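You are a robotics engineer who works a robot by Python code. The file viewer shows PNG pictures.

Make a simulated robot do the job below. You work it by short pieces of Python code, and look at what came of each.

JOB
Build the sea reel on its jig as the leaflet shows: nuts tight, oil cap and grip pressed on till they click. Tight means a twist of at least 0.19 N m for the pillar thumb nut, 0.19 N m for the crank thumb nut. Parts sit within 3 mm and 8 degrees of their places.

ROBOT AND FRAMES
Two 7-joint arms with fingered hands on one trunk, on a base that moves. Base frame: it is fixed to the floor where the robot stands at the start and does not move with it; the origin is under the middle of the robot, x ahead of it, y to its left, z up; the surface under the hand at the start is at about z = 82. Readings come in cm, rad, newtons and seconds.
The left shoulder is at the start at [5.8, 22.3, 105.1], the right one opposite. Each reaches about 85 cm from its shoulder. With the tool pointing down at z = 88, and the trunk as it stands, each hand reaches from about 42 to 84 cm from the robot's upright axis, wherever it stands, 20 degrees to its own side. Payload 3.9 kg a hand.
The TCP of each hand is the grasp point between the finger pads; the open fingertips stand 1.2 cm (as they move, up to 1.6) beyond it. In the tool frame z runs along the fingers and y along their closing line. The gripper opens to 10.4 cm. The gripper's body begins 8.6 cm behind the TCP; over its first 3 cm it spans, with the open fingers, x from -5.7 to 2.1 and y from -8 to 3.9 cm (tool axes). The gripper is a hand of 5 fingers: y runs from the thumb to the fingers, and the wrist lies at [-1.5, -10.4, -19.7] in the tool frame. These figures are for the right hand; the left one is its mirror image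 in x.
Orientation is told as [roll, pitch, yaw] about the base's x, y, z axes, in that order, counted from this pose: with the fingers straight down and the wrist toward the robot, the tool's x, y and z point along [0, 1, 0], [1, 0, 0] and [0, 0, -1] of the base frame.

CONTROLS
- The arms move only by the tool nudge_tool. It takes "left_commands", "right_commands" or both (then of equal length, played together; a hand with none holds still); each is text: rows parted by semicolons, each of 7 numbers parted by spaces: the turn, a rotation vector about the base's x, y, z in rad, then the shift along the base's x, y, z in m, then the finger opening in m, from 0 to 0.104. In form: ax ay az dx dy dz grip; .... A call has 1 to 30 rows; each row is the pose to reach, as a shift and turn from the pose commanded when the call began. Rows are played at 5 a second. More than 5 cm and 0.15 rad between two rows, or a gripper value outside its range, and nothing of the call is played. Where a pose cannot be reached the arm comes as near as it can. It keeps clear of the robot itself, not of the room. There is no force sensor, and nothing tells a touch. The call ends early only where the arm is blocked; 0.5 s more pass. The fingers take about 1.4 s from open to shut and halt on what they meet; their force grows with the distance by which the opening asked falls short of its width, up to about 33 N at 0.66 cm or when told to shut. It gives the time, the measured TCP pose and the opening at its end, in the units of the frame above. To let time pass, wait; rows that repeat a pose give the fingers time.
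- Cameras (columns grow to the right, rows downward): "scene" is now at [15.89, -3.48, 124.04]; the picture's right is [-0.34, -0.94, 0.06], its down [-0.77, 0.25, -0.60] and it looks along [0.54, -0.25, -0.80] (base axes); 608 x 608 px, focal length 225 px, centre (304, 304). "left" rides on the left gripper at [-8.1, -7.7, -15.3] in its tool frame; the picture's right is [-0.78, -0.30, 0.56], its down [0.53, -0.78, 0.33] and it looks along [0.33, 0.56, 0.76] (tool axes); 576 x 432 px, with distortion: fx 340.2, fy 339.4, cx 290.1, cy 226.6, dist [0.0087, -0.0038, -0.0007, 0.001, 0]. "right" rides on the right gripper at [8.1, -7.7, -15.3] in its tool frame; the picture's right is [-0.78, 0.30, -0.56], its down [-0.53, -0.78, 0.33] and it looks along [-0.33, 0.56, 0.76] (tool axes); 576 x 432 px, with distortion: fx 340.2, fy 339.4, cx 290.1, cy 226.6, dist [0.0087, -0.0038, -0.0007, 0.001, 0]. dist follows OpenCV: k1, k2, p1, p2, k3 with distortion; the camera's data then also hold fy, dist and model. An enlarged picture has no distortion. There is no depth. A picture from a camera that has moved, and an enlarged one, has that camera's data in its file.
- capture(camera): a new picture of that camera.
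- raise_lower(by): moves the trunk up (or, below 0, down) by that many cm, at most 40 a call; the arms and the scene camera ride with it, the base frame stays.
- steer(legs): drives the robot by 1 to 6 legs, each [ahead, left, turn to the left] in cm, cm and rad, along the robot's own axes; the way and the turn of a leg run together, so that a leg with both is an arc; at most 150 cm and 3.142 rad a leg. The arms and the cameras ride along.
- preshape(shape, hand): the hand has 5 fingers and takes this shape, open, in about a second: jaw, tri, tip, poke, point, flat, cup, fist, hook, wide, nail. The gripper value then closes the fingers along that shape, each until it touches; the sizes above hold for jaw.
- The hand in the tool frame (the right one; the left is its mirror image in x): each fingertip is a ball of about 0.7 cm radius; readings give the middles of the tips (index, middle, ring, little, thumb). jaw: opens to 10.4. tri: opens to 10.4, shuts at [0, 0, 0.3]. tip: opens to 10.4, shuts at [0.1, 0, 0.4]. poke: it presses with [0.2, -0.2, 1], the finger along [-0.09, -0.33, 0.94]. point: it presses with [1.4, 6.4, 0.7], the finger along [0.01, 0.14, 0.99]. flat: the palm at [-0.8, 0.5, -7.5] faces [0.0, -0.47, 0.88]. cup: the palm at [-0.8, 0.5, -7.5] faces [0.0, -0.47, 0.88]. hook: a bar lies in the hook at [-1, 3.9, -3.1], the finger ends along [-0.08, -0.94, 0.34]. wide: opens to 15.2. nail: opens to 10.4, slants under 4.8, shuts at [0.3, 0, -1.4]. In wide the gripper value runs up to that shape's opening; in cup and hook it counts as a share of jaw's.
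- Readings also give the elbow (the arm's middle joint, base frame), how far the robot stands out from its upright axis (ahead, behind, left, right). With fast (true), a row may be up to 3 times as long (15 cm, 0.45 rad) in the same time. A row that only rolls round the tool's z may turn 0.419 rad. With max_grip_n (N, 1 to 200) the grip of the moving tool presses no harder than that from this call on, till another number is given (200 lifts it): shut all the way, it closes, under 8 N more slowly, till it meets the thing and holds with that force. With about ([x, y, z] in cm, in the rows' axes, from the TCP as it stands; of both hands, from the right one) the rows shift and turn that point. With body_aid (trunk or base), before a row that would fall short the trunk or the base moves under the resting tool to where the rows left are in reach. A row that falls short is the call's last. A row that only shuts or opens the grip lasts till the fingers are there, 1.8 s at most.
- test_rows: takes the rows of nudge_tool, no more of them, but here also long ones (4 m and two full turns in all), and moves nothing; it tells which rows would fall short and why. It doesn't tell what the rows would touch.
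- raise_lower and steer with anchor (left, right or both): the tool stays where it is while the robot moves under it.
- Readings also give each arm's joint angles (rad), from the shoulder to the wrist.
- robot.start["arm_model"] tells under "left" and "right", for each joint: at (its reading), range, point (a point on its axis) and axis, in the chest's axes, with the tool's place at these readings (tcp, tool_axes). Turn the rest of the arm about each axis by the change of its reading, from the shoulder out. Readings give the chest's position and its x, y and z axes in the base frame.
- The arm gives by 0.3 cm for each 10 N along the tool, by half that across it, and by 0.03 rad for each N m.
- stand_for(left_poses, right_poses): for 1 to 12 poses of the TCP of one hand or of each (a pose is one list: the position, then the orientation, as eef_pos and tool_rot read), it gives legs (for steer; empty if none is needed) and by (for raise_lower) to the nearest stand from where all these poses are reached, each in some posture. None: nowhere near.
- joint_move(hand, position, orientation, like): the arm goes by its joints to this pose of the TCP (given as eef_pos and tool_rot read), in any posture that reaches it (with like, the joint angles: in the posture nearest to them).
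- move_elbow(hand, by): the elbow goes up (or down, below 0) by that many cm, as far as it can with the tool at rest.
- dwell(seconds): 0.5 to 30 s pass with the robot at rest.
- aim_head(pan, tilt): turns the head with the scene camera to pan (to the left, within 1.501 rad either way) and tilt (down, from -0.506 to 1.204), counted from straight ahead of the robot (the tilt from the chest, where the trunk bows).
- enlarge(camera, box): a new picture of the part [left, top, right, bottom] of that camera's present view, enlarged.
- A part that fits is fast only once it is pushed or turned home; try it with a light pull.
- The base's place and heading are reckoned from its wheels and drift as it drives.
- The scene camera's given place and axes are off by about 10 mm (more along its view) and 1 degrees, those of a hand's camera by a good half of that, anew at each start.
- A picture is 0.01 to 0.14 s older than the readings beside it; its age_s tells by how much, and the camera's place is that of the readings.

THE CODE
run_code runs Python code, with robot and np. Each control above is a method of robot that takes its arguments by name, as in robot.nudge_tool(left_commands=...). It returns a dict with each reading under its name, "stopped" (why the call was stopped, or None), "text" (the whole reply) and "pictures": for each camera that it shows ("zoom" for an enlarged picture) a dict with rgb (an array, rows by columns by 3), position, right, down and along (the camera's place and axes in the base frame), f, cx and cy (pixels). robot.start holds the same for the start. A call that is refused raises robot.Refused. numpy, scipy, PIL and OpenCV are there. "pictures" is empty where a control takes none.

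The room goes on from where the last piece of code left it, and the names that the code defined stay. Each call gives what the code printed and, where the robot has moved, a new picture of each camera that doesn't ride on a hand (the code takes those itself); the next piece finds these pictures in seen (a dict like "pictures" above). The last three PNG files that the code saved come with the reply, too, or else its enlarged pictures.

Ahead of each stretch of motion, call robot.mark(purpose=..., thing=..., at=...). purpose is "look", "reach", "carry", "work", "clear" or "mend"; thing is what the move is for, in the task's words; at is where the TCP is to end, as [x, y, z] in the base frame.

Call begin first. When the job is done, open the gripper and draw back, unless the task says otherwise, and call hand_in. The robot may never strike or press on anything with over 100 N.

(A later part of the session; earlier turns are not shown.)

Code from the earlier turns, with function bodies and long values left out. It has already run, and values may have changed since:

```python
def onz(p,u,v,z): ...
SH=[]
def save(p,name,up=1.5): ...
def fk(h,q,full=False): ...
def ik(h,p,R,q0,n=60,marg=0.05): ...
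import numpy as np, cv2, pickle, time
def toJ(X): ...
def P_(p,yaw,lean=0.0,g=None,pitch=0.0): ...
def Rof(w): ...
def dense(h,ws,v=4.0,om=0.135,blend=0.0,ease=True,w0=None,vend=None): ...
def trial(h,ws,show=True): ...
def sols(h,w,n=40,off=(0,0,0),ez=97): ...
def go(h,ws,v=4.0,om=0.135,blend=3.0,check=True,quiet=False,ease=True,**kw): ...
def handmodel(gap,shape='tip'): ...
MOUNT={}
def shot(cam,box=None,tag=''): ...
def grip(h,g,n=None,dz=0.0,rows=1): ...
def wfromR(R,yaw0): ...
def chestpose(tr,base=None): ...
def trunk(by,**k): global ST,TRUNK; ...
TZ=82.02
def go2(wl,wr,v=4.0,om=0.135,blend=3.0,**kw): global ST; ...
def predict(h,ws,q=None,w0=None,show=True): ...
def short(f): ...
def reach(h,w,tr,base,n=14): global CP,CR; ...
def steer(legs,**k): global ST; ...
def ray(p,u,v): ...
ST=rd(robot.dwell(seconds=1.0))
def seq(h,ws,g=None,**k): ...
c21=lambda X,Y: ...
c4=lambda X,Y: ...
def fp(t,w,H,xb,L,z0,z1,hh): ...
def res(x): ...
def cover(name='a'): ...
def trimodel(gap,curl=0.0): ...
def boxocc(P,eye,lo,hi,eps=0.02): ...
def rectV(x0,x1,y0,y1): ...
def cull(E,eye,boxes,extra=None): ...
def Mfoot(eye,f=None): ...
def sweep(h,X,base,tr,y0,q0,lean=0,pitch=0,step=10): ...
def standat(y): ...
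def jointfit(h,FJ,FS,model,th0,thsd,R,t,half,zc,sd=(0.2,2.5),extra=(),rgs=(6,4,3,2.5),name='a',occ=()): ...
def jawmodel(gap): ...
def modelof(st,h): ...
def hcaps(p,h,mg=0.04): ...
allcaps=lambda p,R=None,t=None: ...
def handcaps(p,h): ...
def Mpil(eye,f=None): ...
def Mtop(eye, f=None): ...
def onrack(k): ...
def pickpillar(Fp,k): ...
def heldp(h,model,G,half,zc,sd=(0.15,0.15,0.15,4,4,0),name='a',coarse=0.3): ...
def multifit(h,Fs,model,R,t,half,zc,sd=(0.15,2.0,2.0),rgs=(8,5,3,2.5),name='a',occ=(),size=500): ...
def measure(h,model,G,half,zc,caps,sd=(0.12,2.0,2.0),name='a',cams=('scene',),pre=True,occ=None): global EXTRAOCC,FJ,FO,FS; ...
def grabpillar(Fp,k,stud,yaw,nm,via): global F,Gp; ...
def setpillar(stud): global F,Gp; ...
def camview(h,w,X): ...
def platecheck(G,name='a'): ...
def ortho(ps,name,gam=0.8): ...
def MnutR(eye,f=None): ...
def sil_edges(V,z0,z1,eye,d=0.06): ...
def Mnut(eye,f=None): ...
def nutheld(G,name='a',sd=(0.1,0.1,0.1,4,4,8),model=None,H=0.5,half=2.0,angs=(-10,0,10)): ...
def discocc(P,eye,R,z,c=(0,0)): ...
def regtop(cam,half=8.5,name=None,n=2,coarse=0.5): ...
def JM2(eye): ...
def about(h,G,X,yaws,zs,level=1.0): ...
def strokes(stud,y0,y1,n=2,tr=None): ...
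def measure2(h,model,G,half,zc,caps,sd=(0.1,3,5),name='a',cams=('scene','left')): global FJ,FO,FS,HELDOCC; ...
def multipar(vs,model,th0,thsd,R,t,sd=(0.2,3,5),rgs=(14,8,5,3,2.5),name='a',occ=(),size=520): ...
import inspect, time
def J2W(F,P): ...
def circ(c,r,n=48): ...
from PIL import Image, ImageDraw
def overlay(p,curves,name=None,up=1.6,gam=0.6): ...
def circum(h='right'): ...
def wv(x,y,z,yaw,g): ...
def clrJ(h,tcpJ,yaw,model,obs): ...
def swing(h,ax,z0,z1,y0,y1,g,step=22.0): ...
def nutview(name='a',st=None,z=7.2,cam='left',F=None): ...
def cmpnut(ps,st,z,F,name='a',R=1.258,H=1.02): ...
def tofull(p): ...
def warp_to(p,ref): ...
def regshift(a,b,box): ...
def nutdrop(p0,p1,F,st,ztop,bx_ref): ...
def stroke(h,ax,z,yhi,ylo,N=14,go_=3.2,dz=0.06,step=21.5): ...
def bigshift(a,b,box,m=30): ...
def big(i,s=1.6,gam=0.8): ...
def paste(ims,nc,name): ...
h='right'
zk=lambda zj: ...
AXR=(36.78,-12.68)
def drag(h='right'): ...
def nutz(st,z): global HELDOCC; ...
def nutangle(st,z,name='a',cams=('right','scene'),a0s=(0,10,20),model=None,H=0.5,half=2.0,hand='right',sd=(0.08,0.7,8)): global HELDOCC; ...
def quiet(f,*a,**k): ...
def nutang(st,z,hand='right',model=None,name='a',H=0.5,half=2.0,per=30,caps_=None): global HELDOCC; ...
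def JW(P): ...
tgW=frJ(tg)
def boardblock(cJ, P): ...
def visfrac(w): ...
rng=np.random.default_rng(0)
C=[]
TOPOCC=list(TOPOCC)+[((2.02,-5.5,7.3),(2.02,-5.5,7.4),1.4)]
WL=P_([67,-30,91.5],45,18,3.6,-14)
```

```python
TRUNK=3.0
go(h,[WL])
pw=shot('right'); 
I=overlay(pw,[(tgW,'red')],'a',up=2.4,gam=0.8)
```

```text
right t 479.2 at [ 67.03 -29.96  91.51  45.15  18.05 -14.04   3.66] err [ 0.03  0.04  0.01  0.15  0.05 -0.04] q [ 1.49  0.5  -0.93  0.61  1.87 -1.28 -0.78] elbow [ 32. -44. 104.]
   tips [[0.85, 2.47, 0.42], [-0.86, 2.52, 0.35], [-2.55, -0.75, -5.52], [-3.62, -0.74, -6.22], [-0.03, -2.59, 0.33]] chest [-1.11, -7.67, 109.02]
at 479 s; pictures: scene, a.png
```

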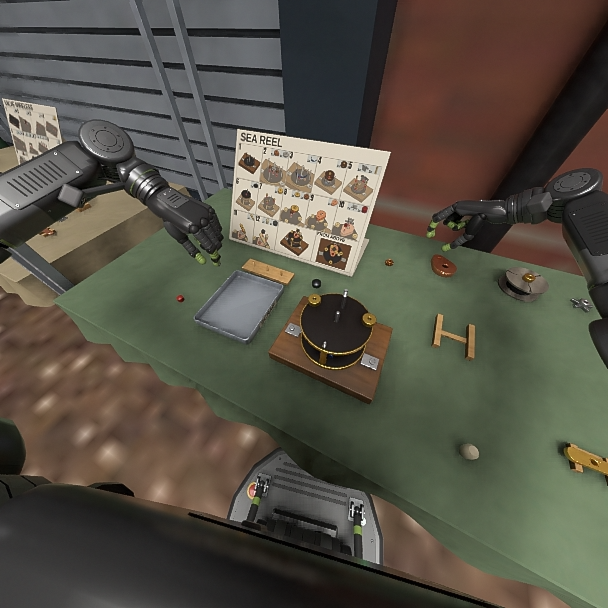

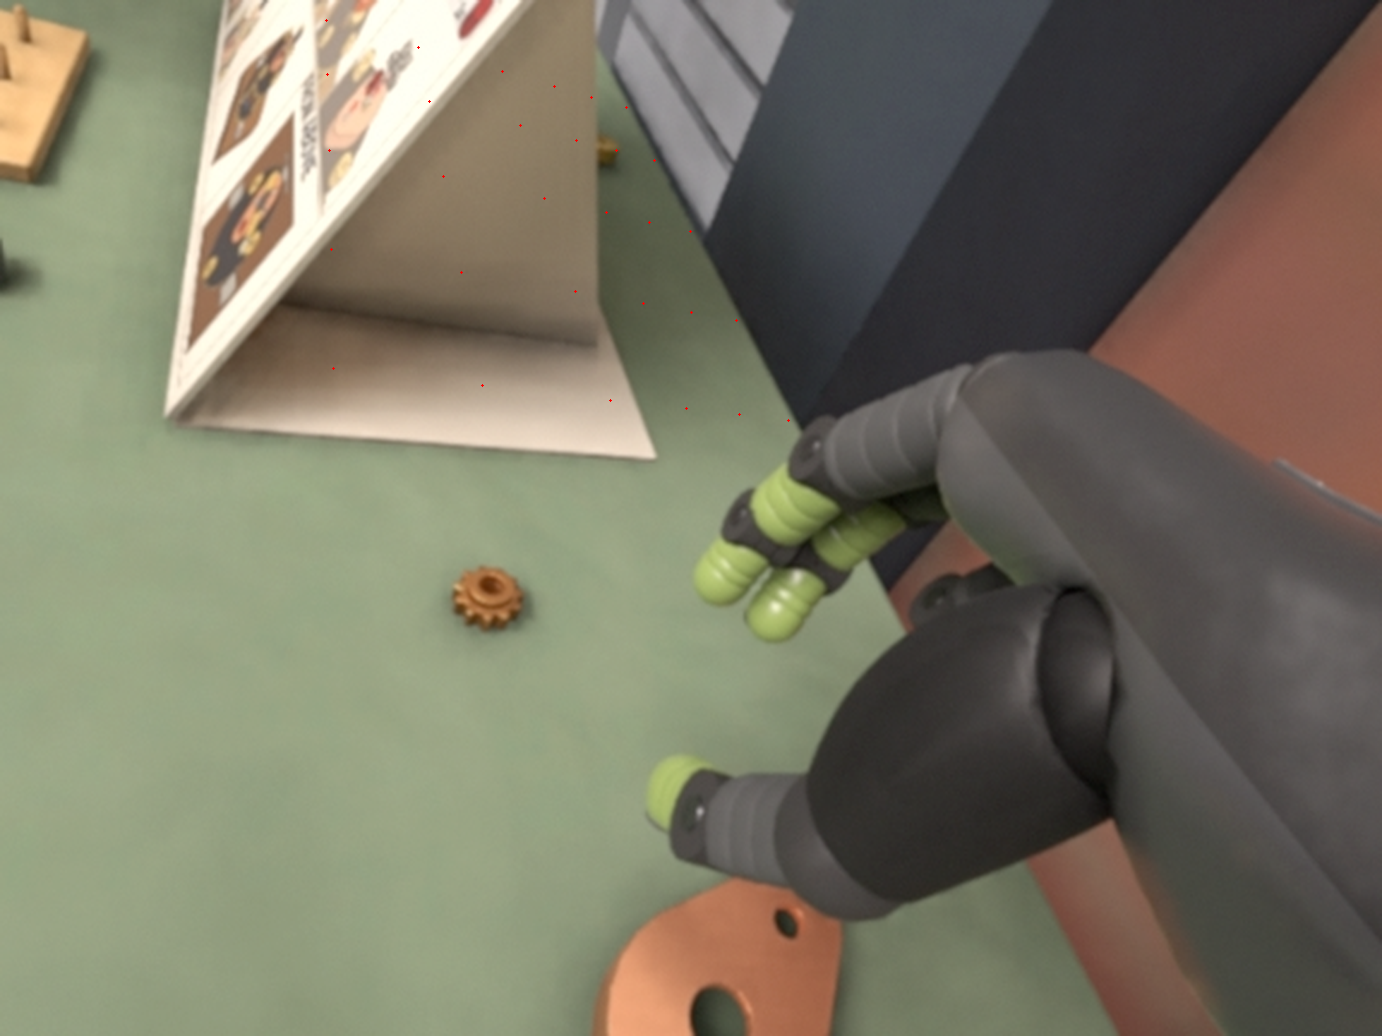

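```python
p3=shot('right',[204,27,300,99]); save(p3,'a',2)
pz=shot('right',[150,0,400,200]); save(pz,'b',2)
for uv in [(605,152),(617,150),(655,458),(600,300),(598,345),(282,302),(170,420),(808,428),(705,240),(598,45)]:
    X=onz(pw,uv[0]/2.4,uv[1]/2.4,TZ+(0.9 if uv[1] in (150,152) else 0)); print(uv,X.round(1),toJ(X).round(1))
```

```text
(605, 152) [89.1 14.9 82.9] [45.9 33.9 82.9]
(617, 150) [90.4 15.5 82.9] [47.  34.8 82.9]
(655, 458) [ 77.6 -14.1  82. ] [41.8  3.  82. ]
(600, 300) [80.9 -1.6 82. ] [41.9 15.9 82. ]
(598, 345) [78.7 -5.6 82. ] [40.8 11.5 82. ]
(282, 302) [64.3 -2.2 82. ] [26.  11.2 82. ]
(170, 420) [59.  -9.5 82. ] [22.6  2.9 82. ]
(808, 428) [ 88.3 -13.1  82. ] [51.9  6.5 82. ]
(705, 240) [92.8  5.7 82. ] [51.7 25.9 82. ]
(598, 45) [100.6  38.9  82. ] [51.3 59.9 82. ]
at 479 s; pictures: a.png, b.png
```

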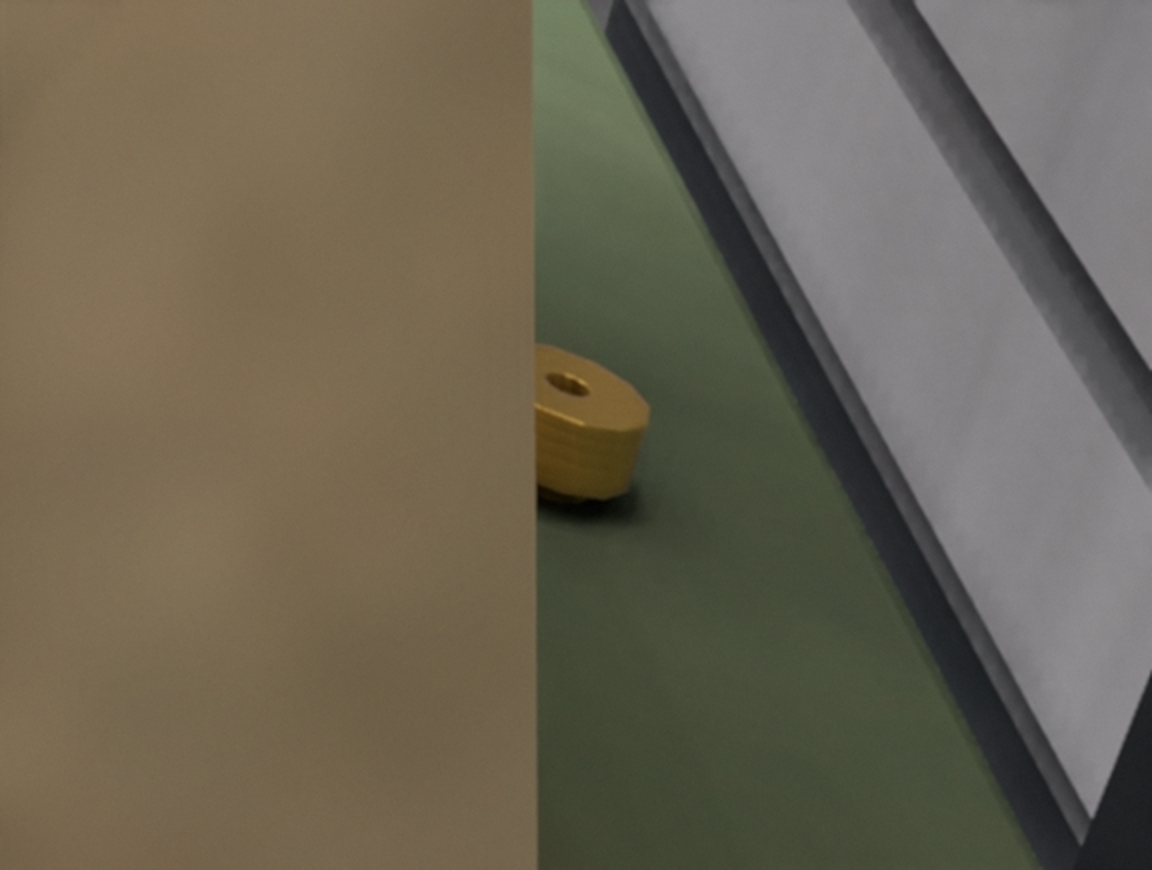

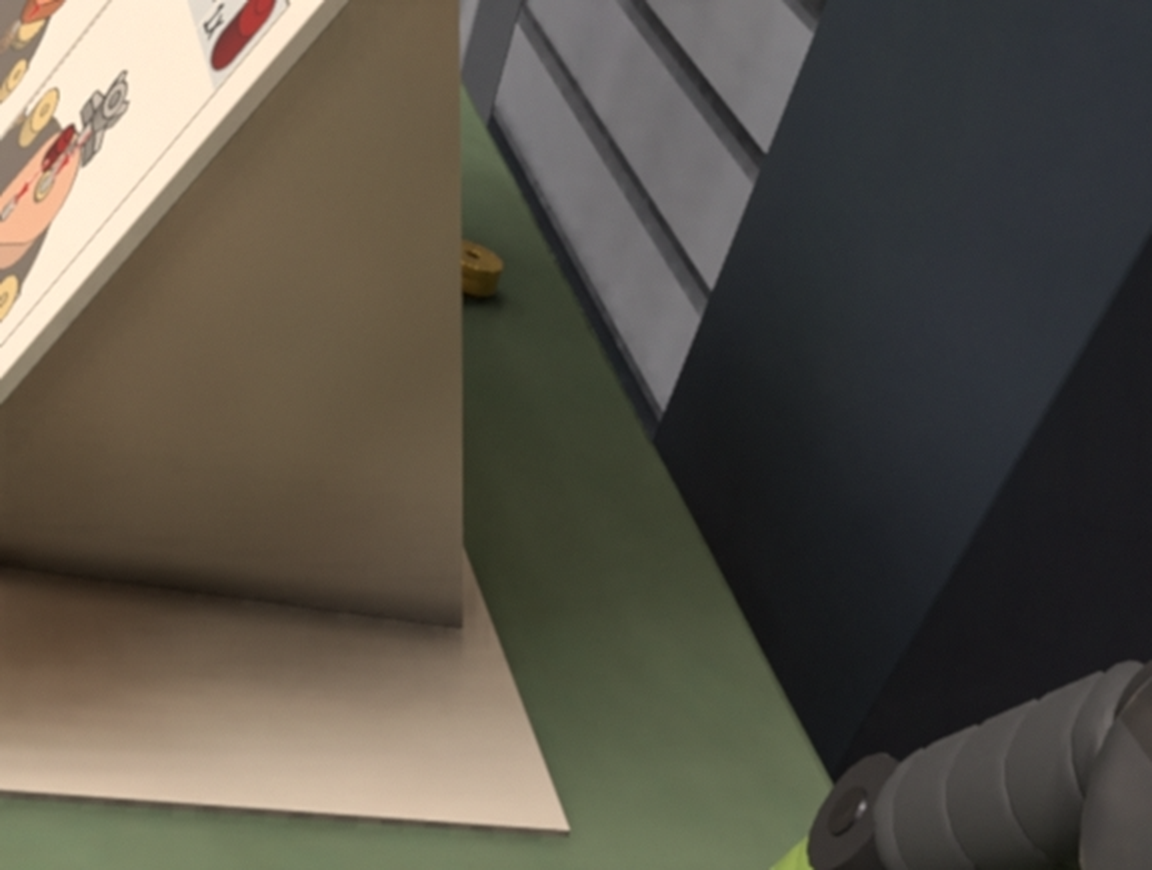

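```python
N3=onz(p3,567/2,384/2,TZ+1.42); print('nut3',N3,toJ(N3))
ps=shot('scene')
pz=shot('scene',[200,0,420,220]); save(pz,'a',2)
pl=shot('left'); save(pl,'b',2)
print(ST['stands out'],ST['robot x, y, heading'])
print(robot.start['arm_model']['left'])
print(short(ray))
```

```text
nut3 [89.048 15.445 83.44 ] [45.727 34.389 83.44 ]
[75.6, 41.2, 57.4, 44.0] [-2.15, -7.97, -0.0]
{'at': [2.2033, 0.18954, -1.22278, 1.37724, -1.81305, 1.83731, -2.01708], 'range': [[-1.15192, 2.96706], [-0.40143, 2.56563], [-2.56563, 2.56563], [0.03491, 2.51327], [-2.86234, 2.86234], [-2.00713, 2.00713], [-3.00197, 3.00197]], 'point': [[3.89, 15.56, 0.02], [3.89, 22.51, 0.01], [11.67, 24.37, 5.72], [29.71, 26.86, 19.8], [32.19, 19.18, 25.5], [34.13, 1.32, 35.49], [38.13, 1.3, 31.72]], 'axis': [[-0.0003, -1.0, 0.0019], [-0.5919, 0.0017, 0.806], [-0.7916, -0.1892, -0.581], [0.6081, -0.3365, -0.719], [-0.094, 0.8688, -0.4861], [0.6194, 0.4333, 0.6547], [-0.7271, 0.0023, 0.6865]], 'slides': [False, False, False, False, False, False, False], 'tcp': [47.73, -0.24, 17.8], 'tool_axes': [[0.0004, 1.0, -0.0029], [0.9859, 0.0001, 0.1676], [0.1676, -0.0029, -0.9859]], 'ax': array([[-0.   , -1.   ,  0.002],
       [-0.592,  0.002,  0.806],
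       [-0.792, -0.189, -0.581],
       [ 0.608, -0.337, -0.719],
       [-0.094,  0.869, -0.486],
       [ 0.619,  0.433,  0.655],
       [-0.727,  0.002,  0.687]]), 'pt': array([[ 3.89, 15.56,  0.02],
       [ 3.89, 22.51,  0.01],
       [11.67, 24.37,  5.72],
       [29.71, 26.86, 19.8 ],
       [32.19, 19.18, 25.5 ],
       [34.13,  1.32, 35.49],
       [38.13,  1.3 , 31.72]]), 'rg': array([[-1.152,  2.967],
       [-0.401,  2.566],
       [-2.566,  2.566],
       [ 0.035,  2.513],
       [-2.862,  2.862],
       [-2.007,  2.007],
       [-3.002,  3.002]])}
camRt + NULL p call1 unpack_sequence =>R, t; np .array + NULL|self u, p 'cx' [] - p 'f' [] / v, p 'cy' [] - p .get + NULL|self 'fy' p 'f' [] call2 / L2 call1 =>x; range + NULL 8 call1 get_iter for_iter =>_; np .asarray + NULL|self projc + NULL p np .array + NULL|self x 0 [] x 1 [] 1.0 L3 L1 call1 call2 call1 .reshape + NULL|self -1 call1 None 2 binary_slice =>uv; x np .array + NULL|self u, v L2 call1 uv - p 'f' [] / + =>x; jump_backward end_for pop_top R np .array + NULL|self x 0 [] x 1 [] 1.0 L3 call1 @ =>d, t; d np .linalg .norm + NULL|self d call1 / L2 RET;
at 479 s; pictures: a.png, b.png
```

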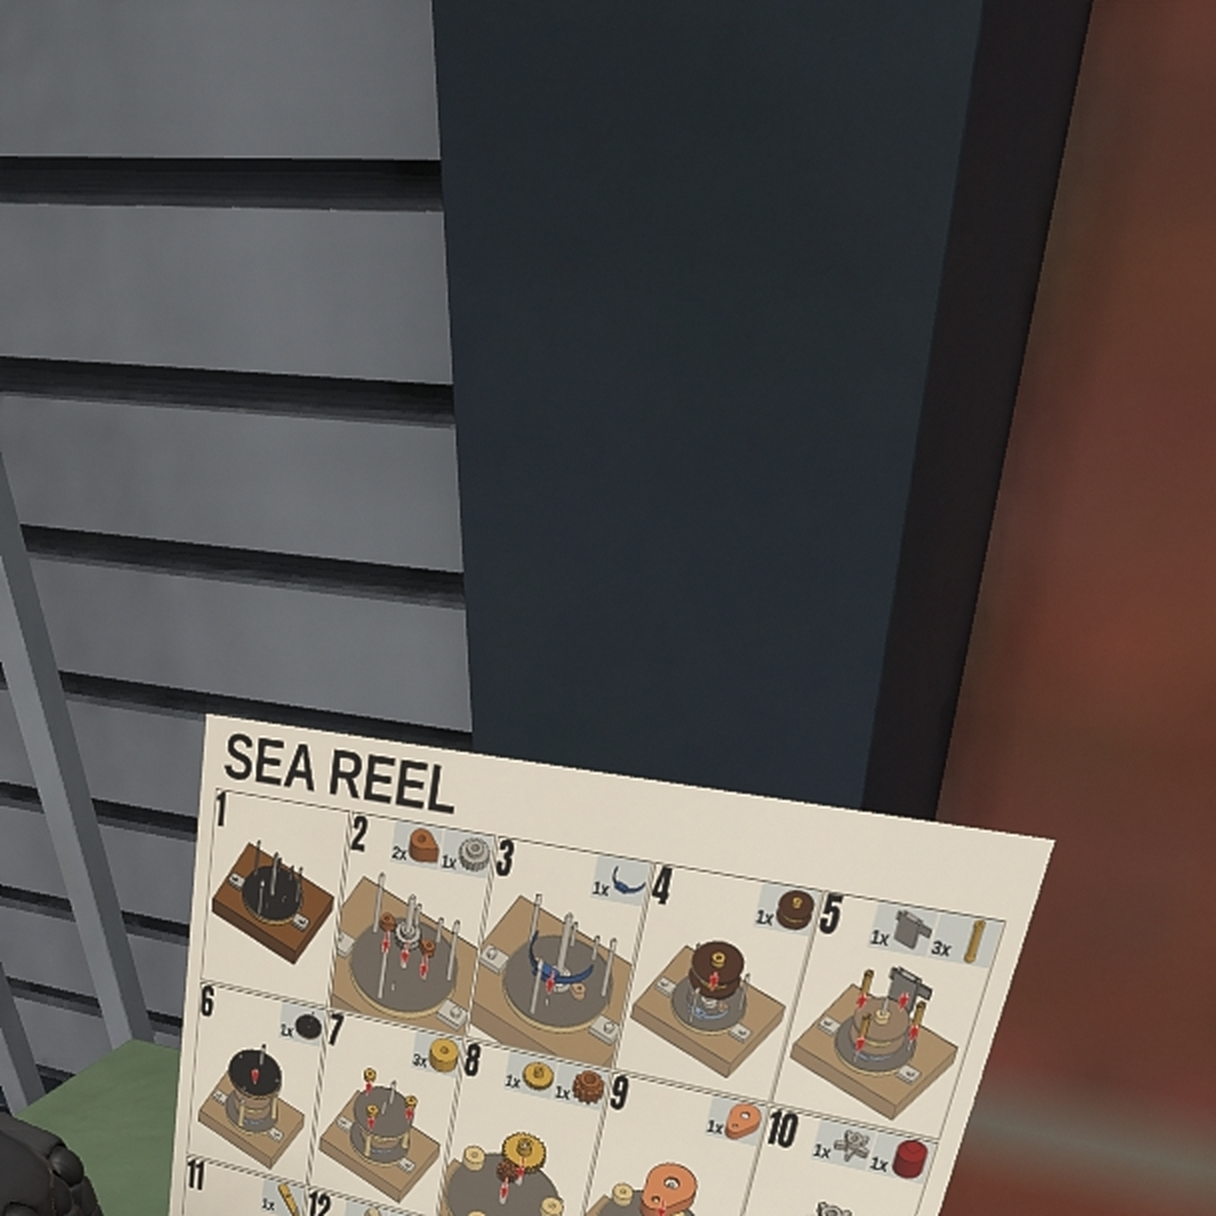

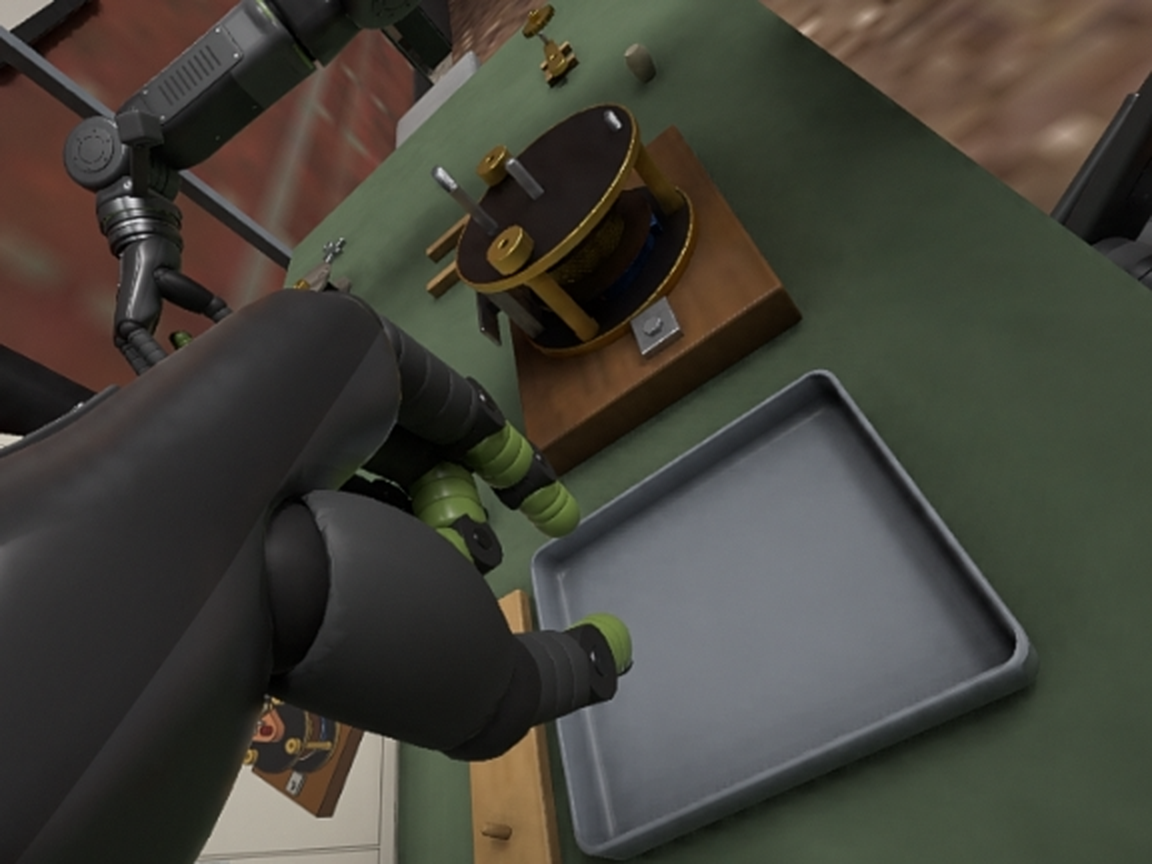

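```python
def vline(obs):
    A=[];b=[]
    for p,u,v in obs:
        t,d=ray(p,u,v); n=np.array([-d[1],d[0]]); n/=np.linalg.norm(n); A.append(n); b.append(n@t[:2])
    x=np.linalg.lstsq(np.array(A),np.array(b),rcond=None)[0]; return toJ(np.r_[x,0])[:2].round(1)
print('A',vline([(pw,795/2.4,10/2.4),(pw,705/2.4,240/2.4),(pz,433/2,5/2),(pz,473/2,745/2)]))
print('B',vline([(pw,1045/2.4,5/2.4),(pw,808/2.4,428/2.4),(pz,983/2,5/2),(pz,862/2,805/2)]))
print('C',vline([(pw,1380/2.4,10/2.4),(pw,1090/2.4,355/2.4),(pz,1092/2,5/2),(pz,937/2,818/2)]))
def onplane(p,u,v,axis,val):
    t,d=ray(p,u,v); tj=toJ(t); dj=toJ(t+d)-tj; s=(val-tj[axis])/dj[axis]; return (tj+s*dj).round(1)
print('top right',onplane(pz,1055/2,840/2,1,2.9),'top left at z108.7',onplane(pz,206/2,715/2,2,108.7),onplane(pz,1055/2,840/2,2,108.7))
print('far left corner',onplane(pz,135/2,1040/2,2,TZ),'left edge',onplane(pz,20/2,1113/2,2,TZ))
for uv in [(55,298),(150,362),(300,447),(500,560),(229,239),(353,275),(367,239)]: print(uv,onplane(ps,uv[0],uv[1],2,TZ))
for uv in [(760,5),(1150,280)]: print('near edge by left cam',onplane(pl,uv[0]/2,uv[1]/2,2,TZ))
# prop back edge, in plane y'=11.3
for uv in [(598,345),(598,200),(597,50),(596,3)]: print('prop',onplane(pw,uv[0]/2.4,uv[1]/2.4,1,11.3))
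for uv in [(170,420),(350,205),(535,0)]: print('board edge',onplane(pw,uv[0]/2.4,uv[1]/2.4,1,2.9))
print('robot',toJ([-2.15,-7.97,0]))
pq=shot('scene',[0,200,160,360]); save(pq,'a',2)
Image.fromarray(SH[584]['rgb']).resize((1152,864),Image.LANCZOS).save('b.png')
```

```text
A [60.4 43.1]
B [60.5 17.1]
C [81.7 17. ]
top right [ 38.    2.9 108.4] top left at z108.7 [ 36.3  44.4 108.7] [ 37.    2.8 108.7]
far left corner [51.2 69.8 82. ] left edge [38.3 70.1 82. ]
(55, 298) [-18.3  70.6  82. ]
(150, 362) [-20.2  33.5  82. ]
(300, 447) [-20.1  -2.1  82. ]
(500, 560) [-20.  -32.1  82. ]
(229, 239) [22.3 45.2 82. ]
(353, 275) [23.7  2.7 82. ]
(367, 239) [42.1  3.8 82. ]
near edge by left cam [-19.1 -23.7  82. ]
near edge by left cam [-19.6  19.5  82. ]
prop [40.7 11.3 82.2]
prop [38.5 11.3 89.7]
prop [36.8 11.3 95.5]
prop [36.3 11.3 97.1]
board edge [22.6  2.9 82. ]
board edge [28.   2.9 91.6]
board edge [32.3  2.9 98.7]
robot [-37.098 -10.393   0.   ]
at 479 s; pictures: a.png, b.png
```

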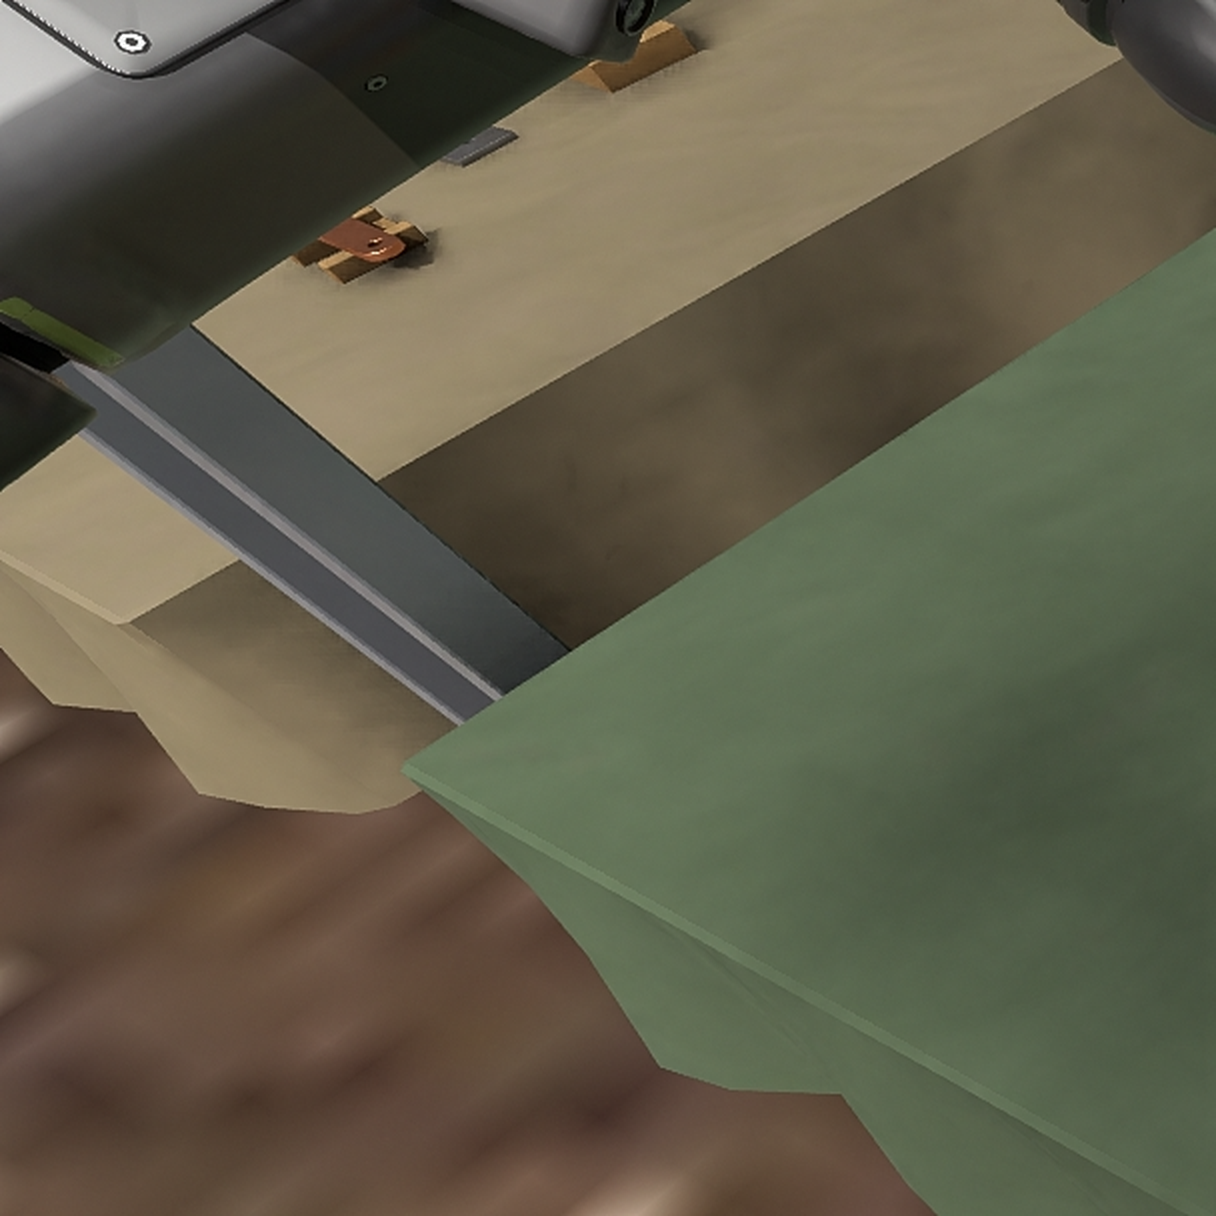

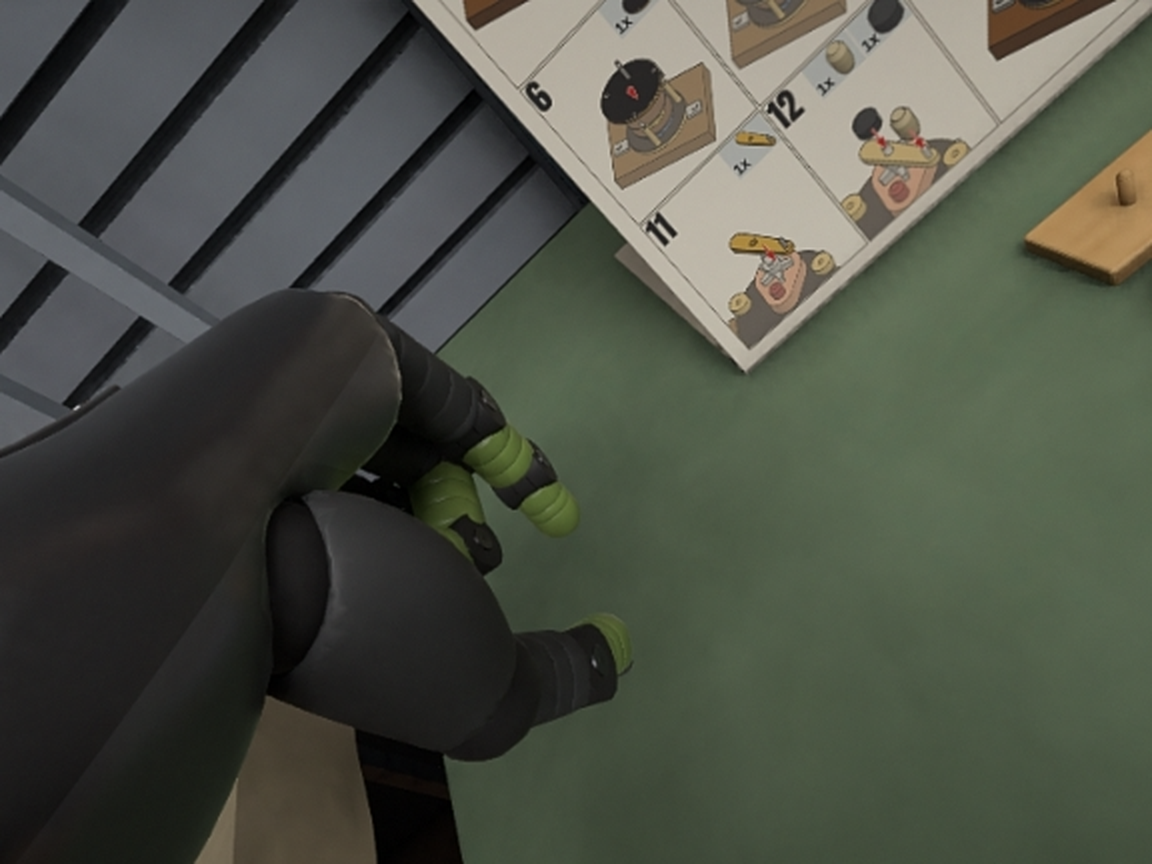

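```python
i0=[i for i,p in enumerate(SH) if p.get('cam')=='right' and p['f']<400 and abs(p['st']['time_s']-372.2)<0.5]; print(i0)
pb_=SH[i0[0]]
def ony(p,u,v,y):
    t,d=ray(p,u,v); s=(y-t[1])/d[1]; return (t+s*d-np.array([-2.15,-7.97,0])).round(1)
for nm,uv in dict(kneefront=(380,40),kneetop=(420,8),knee=(405,45),hip=(738,62),hipfront=(672,62),hiptop=(738,143),thightop=(560,112),thighbot=(560,14),shin=(400,280)).items():
    print(nm,[ony(pb_,uv[0]/1.6,uv[1]/1.6,-7.97-hw) for hw in (6,9,12)])
for uv in [(232,510),(250,470),(280,449),(330,460),(372,490),(382,530),(383,560)]:
    print(uv,[(onz(ps,uv[0],uv[1],z_)-np.array([-2.15,-7.97,0])).round(0) for z_ in (20,30,40)])
paste([big(i0[0],1.6),big(104,1.6),big(269,1.6),big(374,1.6)],2,'a')
```

```text
[729]
kneefront [array([-41.8,  -6. ,  49.8]), array([-38.6,  -9. ,  52.7]), array([-35.5, -12. ,  55.5])]
kneetop [array([-38.4,  -6. ,  58.7]), array([-35.5,  -9. ,  61.1]), array([-32.5, -12. ,  63.5])]
knee [array([-37.3,  -6. ,  53.7]), array([-34.4,  -9. ,  56.4]), array([-31.5, -12. ,  59. ])]
hip [array([-5.1, -6. , 86.8]), array([-4. , -9. , 87.6]), array([ -3. , -12. ,  88.4])]
hipfront [array([-9.1, -6. , 82.3]), array([-7.8, -9. , 83.3]), array([ -6.5, -12. ,  84.4])]
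hiptop [array([ 0.8, -6. , 84. ]), array([ 1.5, -9. , 84.9]), array([  2.2, -12. ,  85.9])]
thightop [array([-13.5,  -6. ,  70.1]), array([-12. ,  -9. ,  71.8]), array([-10.4, -12. ,  73.6])]
thighbot [array([-21.6,  -6. ,  75. ]), array([-19.6,  -9. ,  76.4]), array([-17.6, -12. ,  77.9])]
shin [array([-12.4,  -6. ,  31.5]), array([-10.9,  -9. ,  35.4]), array([ -9.4, -12. ,  39.3])]
(232, 510) [array([ 1., 26., 20.]), array([ 2., 24., 30.]), array([ 4., 21., 40.])]
(250, 470) [array([13., 23., 20.]), array([13., 22., 30.]), array([13., 20., 40.])]
(280, 449) [array([22., 14., 20.]), array([21., 13., 30.]), array([21., 12., 40.])]
(330, 460) [array([23., -6., 20.]), array([22., -5., 30.]), array([21., -5., 40.])]
(372, 490) [array([ 17., -22.,  20.]), array([ 17., -20.,  30.]), array([ 16., -18.,  40.])]
(382, 530) [array([  7., -26.,  20.]), array([  8., -23.,  30.]), array([  8., -21.,  40.])]
(383, 560) [array([  0., -26.,  20.]), array([  1., -24.,  30.]), array([  3., -21.,  40.])]
at 479 s; pictures: a.png
```

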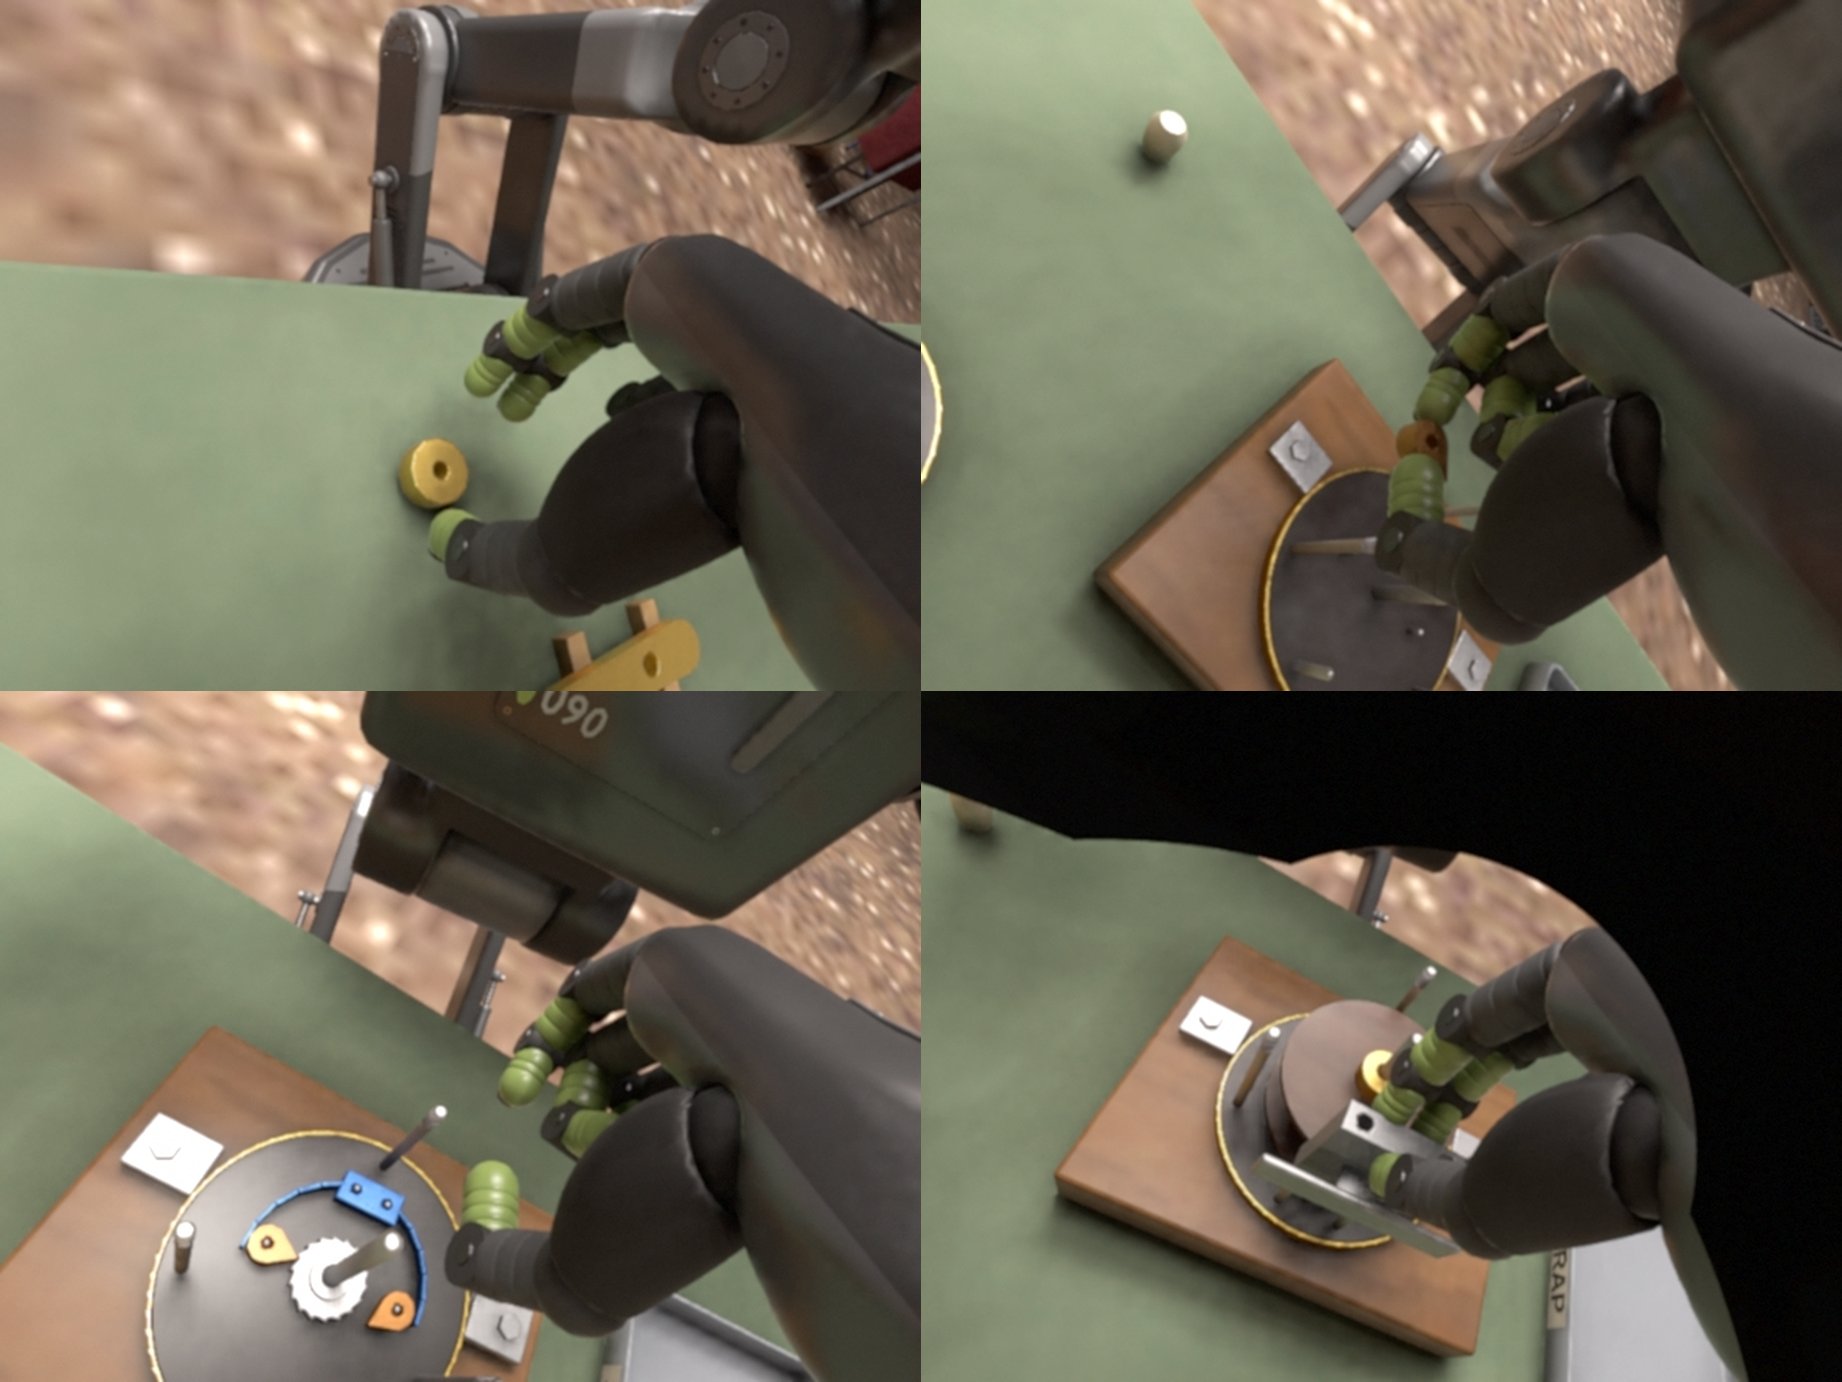

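```python
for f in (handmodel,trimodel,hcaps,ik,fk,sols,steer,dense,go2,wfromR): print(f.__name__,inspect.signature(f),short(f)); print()
print(MOUNT['left'])
```

```text
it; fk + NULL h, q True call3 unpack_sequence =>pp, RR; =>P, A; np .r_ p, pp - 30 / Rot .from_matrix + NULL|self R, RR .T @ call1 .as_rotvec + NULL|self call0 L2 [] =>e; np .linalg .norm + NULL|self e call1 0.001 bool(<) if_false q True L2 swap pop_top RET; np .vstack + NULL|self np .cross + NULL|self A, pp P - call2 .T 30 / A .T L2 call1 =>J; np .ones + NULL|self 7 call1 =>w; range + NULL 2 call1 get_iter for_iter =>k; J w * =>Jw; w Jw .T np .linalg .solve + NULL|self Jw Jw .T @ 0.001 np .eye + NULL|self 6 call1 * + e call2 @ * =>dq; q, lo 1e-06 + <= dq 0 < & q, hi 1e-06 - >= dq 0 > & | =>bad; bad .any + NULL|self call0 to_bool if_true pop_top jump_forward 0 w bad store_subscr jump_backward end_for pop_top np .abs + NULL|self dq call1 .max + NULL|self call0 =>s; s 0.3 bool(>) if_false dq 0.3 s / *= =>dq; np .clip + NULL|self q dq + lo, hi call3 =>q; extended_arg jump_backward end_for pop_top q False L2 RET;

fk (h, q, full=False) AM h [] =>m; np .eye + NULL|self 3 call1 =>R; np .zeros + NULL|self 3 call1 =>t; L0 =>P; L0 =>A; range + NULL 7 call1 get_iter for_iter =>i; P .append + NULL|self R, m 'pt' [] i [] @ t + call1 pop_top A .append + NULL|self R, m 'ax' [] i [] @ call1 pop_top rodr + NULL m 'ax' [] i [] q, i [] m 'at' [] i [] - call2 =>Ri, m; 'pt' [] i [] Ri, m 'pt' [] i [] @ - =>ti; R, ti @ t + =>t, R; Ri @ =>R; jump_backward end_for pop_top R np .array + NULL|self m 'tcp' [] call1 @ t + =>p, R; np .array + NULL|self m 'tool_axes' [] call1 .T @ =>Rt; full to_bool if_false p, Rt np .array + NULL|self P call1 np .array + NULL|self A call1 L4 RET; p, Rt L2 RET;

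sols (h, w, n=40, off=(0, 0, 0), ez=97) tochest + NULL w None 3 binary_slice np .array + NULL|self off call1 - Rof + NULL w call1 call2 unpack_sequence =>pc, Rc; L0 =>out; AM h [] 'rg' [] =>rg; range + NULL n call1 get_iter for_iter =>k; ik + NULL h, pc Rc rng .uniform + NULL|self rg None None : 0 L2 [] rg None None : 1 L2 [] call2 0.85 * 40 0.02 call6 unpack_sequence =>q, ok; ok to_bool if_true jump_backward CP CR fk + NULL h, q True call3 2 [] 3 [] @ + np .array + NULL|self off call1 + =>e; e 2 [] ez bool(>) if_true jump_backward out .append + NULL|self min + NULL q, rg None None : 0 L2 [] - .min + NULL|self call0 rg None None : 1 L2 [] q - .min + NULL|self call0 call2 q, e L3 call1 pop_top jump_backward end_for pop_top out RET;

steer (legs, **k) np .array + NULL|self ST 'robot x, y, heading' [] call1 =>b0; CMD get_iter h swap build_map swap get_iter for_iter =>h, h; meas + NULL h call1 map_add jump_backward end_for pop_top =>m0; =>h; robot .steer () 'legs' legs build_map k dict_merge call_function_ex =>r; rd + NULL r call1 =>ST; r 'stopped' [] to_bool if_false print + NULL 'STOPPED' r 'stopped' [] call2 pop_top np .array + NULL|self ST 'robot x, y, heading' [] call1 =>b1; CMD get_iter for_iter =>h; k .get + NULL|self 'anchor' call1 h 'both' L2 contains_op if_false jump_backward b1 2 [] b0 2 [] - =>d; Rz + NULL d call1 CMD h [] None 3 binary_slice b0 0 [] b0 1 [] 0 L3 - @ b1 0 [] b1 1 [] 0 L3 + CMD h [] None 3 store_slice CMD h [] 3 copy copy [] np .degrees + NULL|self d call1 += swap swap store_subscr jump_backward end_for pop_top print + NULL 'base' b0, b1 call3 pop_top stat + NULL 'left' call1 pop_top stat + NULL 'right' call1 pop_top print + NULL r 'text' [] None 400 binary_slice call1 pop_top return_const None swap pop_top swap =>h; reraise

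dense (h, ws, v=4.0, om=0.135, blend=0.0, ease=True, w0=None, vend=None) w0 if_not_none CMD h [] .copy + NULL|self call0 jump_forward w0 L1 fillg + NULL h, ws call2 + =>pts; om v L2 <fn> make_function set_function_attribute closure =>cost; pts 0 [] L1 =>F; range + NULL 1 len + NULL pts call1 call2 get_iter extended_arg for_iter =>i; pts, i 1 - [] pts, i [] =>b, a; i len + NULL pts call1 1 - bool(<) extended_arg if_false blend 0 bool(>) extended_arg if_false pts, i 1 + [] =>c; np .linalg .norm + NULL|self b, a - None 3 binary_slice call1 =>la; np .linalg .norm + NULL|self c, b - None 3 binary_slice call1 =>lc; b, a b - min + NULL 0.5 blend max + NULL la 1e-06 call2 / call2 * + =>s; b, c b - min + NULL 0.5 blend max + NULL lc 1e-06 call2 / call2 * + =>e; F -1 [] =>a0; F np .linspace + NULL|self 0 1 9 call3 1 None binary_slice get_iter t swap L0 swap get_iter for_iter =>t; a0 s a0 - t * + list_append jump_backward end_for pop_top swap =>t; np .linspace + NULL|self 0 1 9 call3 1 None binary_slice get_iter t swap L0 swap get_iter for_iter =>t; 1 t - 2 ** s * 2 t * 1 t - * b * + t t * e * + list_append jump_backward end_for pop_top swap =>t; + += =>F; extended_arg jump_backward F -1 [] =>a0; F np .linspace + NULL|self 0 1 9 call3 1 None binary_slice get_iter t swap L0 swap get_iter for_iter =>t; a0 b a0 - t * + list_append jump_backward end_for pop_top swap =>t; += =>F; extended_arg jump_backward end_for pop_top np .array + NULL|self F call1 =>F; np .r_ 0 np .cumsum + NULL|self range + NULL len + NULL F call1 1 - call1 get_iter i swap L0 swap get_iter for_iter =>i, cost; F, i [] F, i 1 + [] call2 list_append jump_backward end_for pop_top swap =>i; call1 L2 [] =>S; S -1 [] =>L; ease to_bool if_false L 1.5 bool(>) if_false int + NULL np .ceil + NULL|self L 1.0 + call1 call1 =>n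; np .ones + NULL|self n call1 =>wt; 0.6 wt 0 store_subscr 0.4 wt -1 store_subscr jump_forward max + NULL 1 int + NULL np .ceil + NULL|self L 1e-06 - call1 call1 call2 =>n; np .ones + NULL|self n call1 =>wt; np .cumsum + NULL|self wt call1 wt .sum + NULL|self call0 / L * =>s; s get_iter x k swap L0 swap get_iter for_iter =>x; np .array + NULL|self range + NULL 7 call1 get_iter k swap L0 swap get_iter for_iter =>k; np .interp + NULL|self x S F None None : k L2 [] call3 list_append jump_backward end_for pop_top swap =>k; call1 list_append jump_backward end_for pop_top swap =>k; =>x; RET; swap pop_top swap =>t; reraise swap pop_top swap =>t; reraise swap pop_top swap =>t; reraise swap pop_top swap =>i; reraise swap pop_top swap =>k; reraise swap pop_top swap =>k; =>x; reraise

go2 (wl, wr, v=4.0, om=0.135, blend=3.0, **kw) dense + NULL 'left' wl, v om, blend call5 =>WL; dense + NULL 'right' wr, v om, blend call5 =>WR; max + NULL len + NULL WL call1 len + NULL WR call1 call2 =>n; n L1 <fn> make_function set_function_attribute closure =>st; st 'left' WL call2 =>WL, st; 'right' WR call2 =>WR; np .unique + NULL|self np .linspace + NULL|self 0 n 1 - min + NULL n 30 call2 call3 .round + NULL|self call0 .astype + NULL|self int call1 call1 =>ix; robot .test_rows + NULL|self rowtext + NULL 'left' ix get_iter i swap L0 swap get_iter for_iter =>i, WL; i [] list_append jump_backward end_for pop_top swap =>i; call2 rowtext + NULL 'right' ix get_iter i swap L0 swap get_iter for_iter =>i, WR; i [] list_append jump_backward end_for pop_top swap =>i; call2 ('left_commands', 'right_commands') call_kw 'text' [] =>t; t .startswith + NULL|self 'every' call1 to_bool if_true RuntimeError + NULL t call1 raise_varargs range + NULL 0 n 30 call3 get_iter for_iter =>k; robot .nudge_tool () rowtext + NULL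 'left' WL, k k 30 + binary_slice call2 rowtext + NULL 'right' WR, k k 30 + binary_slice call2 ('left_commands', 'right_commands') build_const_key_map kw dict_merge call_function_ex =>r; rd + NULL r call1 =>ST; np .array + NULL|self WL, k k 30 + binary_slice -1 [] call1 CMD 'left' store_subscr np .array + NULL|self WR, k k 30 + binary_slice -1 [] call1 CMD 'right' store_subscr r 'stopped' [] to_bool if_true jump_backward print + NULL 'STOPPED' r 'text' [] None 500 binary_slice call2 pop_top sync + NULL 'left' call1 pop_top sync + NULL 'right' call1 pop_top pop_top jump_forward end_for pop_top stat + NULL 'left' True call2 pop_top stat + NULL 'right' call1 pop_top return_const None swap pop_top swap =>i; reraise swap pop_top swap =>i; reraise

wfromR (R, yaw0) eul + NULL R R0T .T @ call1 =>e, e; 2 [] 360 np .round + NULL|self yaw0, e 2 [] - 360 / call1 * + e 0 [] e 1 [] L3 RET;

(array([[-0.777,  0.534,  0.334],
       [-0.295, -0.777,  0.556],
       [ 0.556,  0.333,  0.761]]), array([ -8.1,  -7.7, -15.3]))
at 479 s; pictures: none, as the robot has not moved
```

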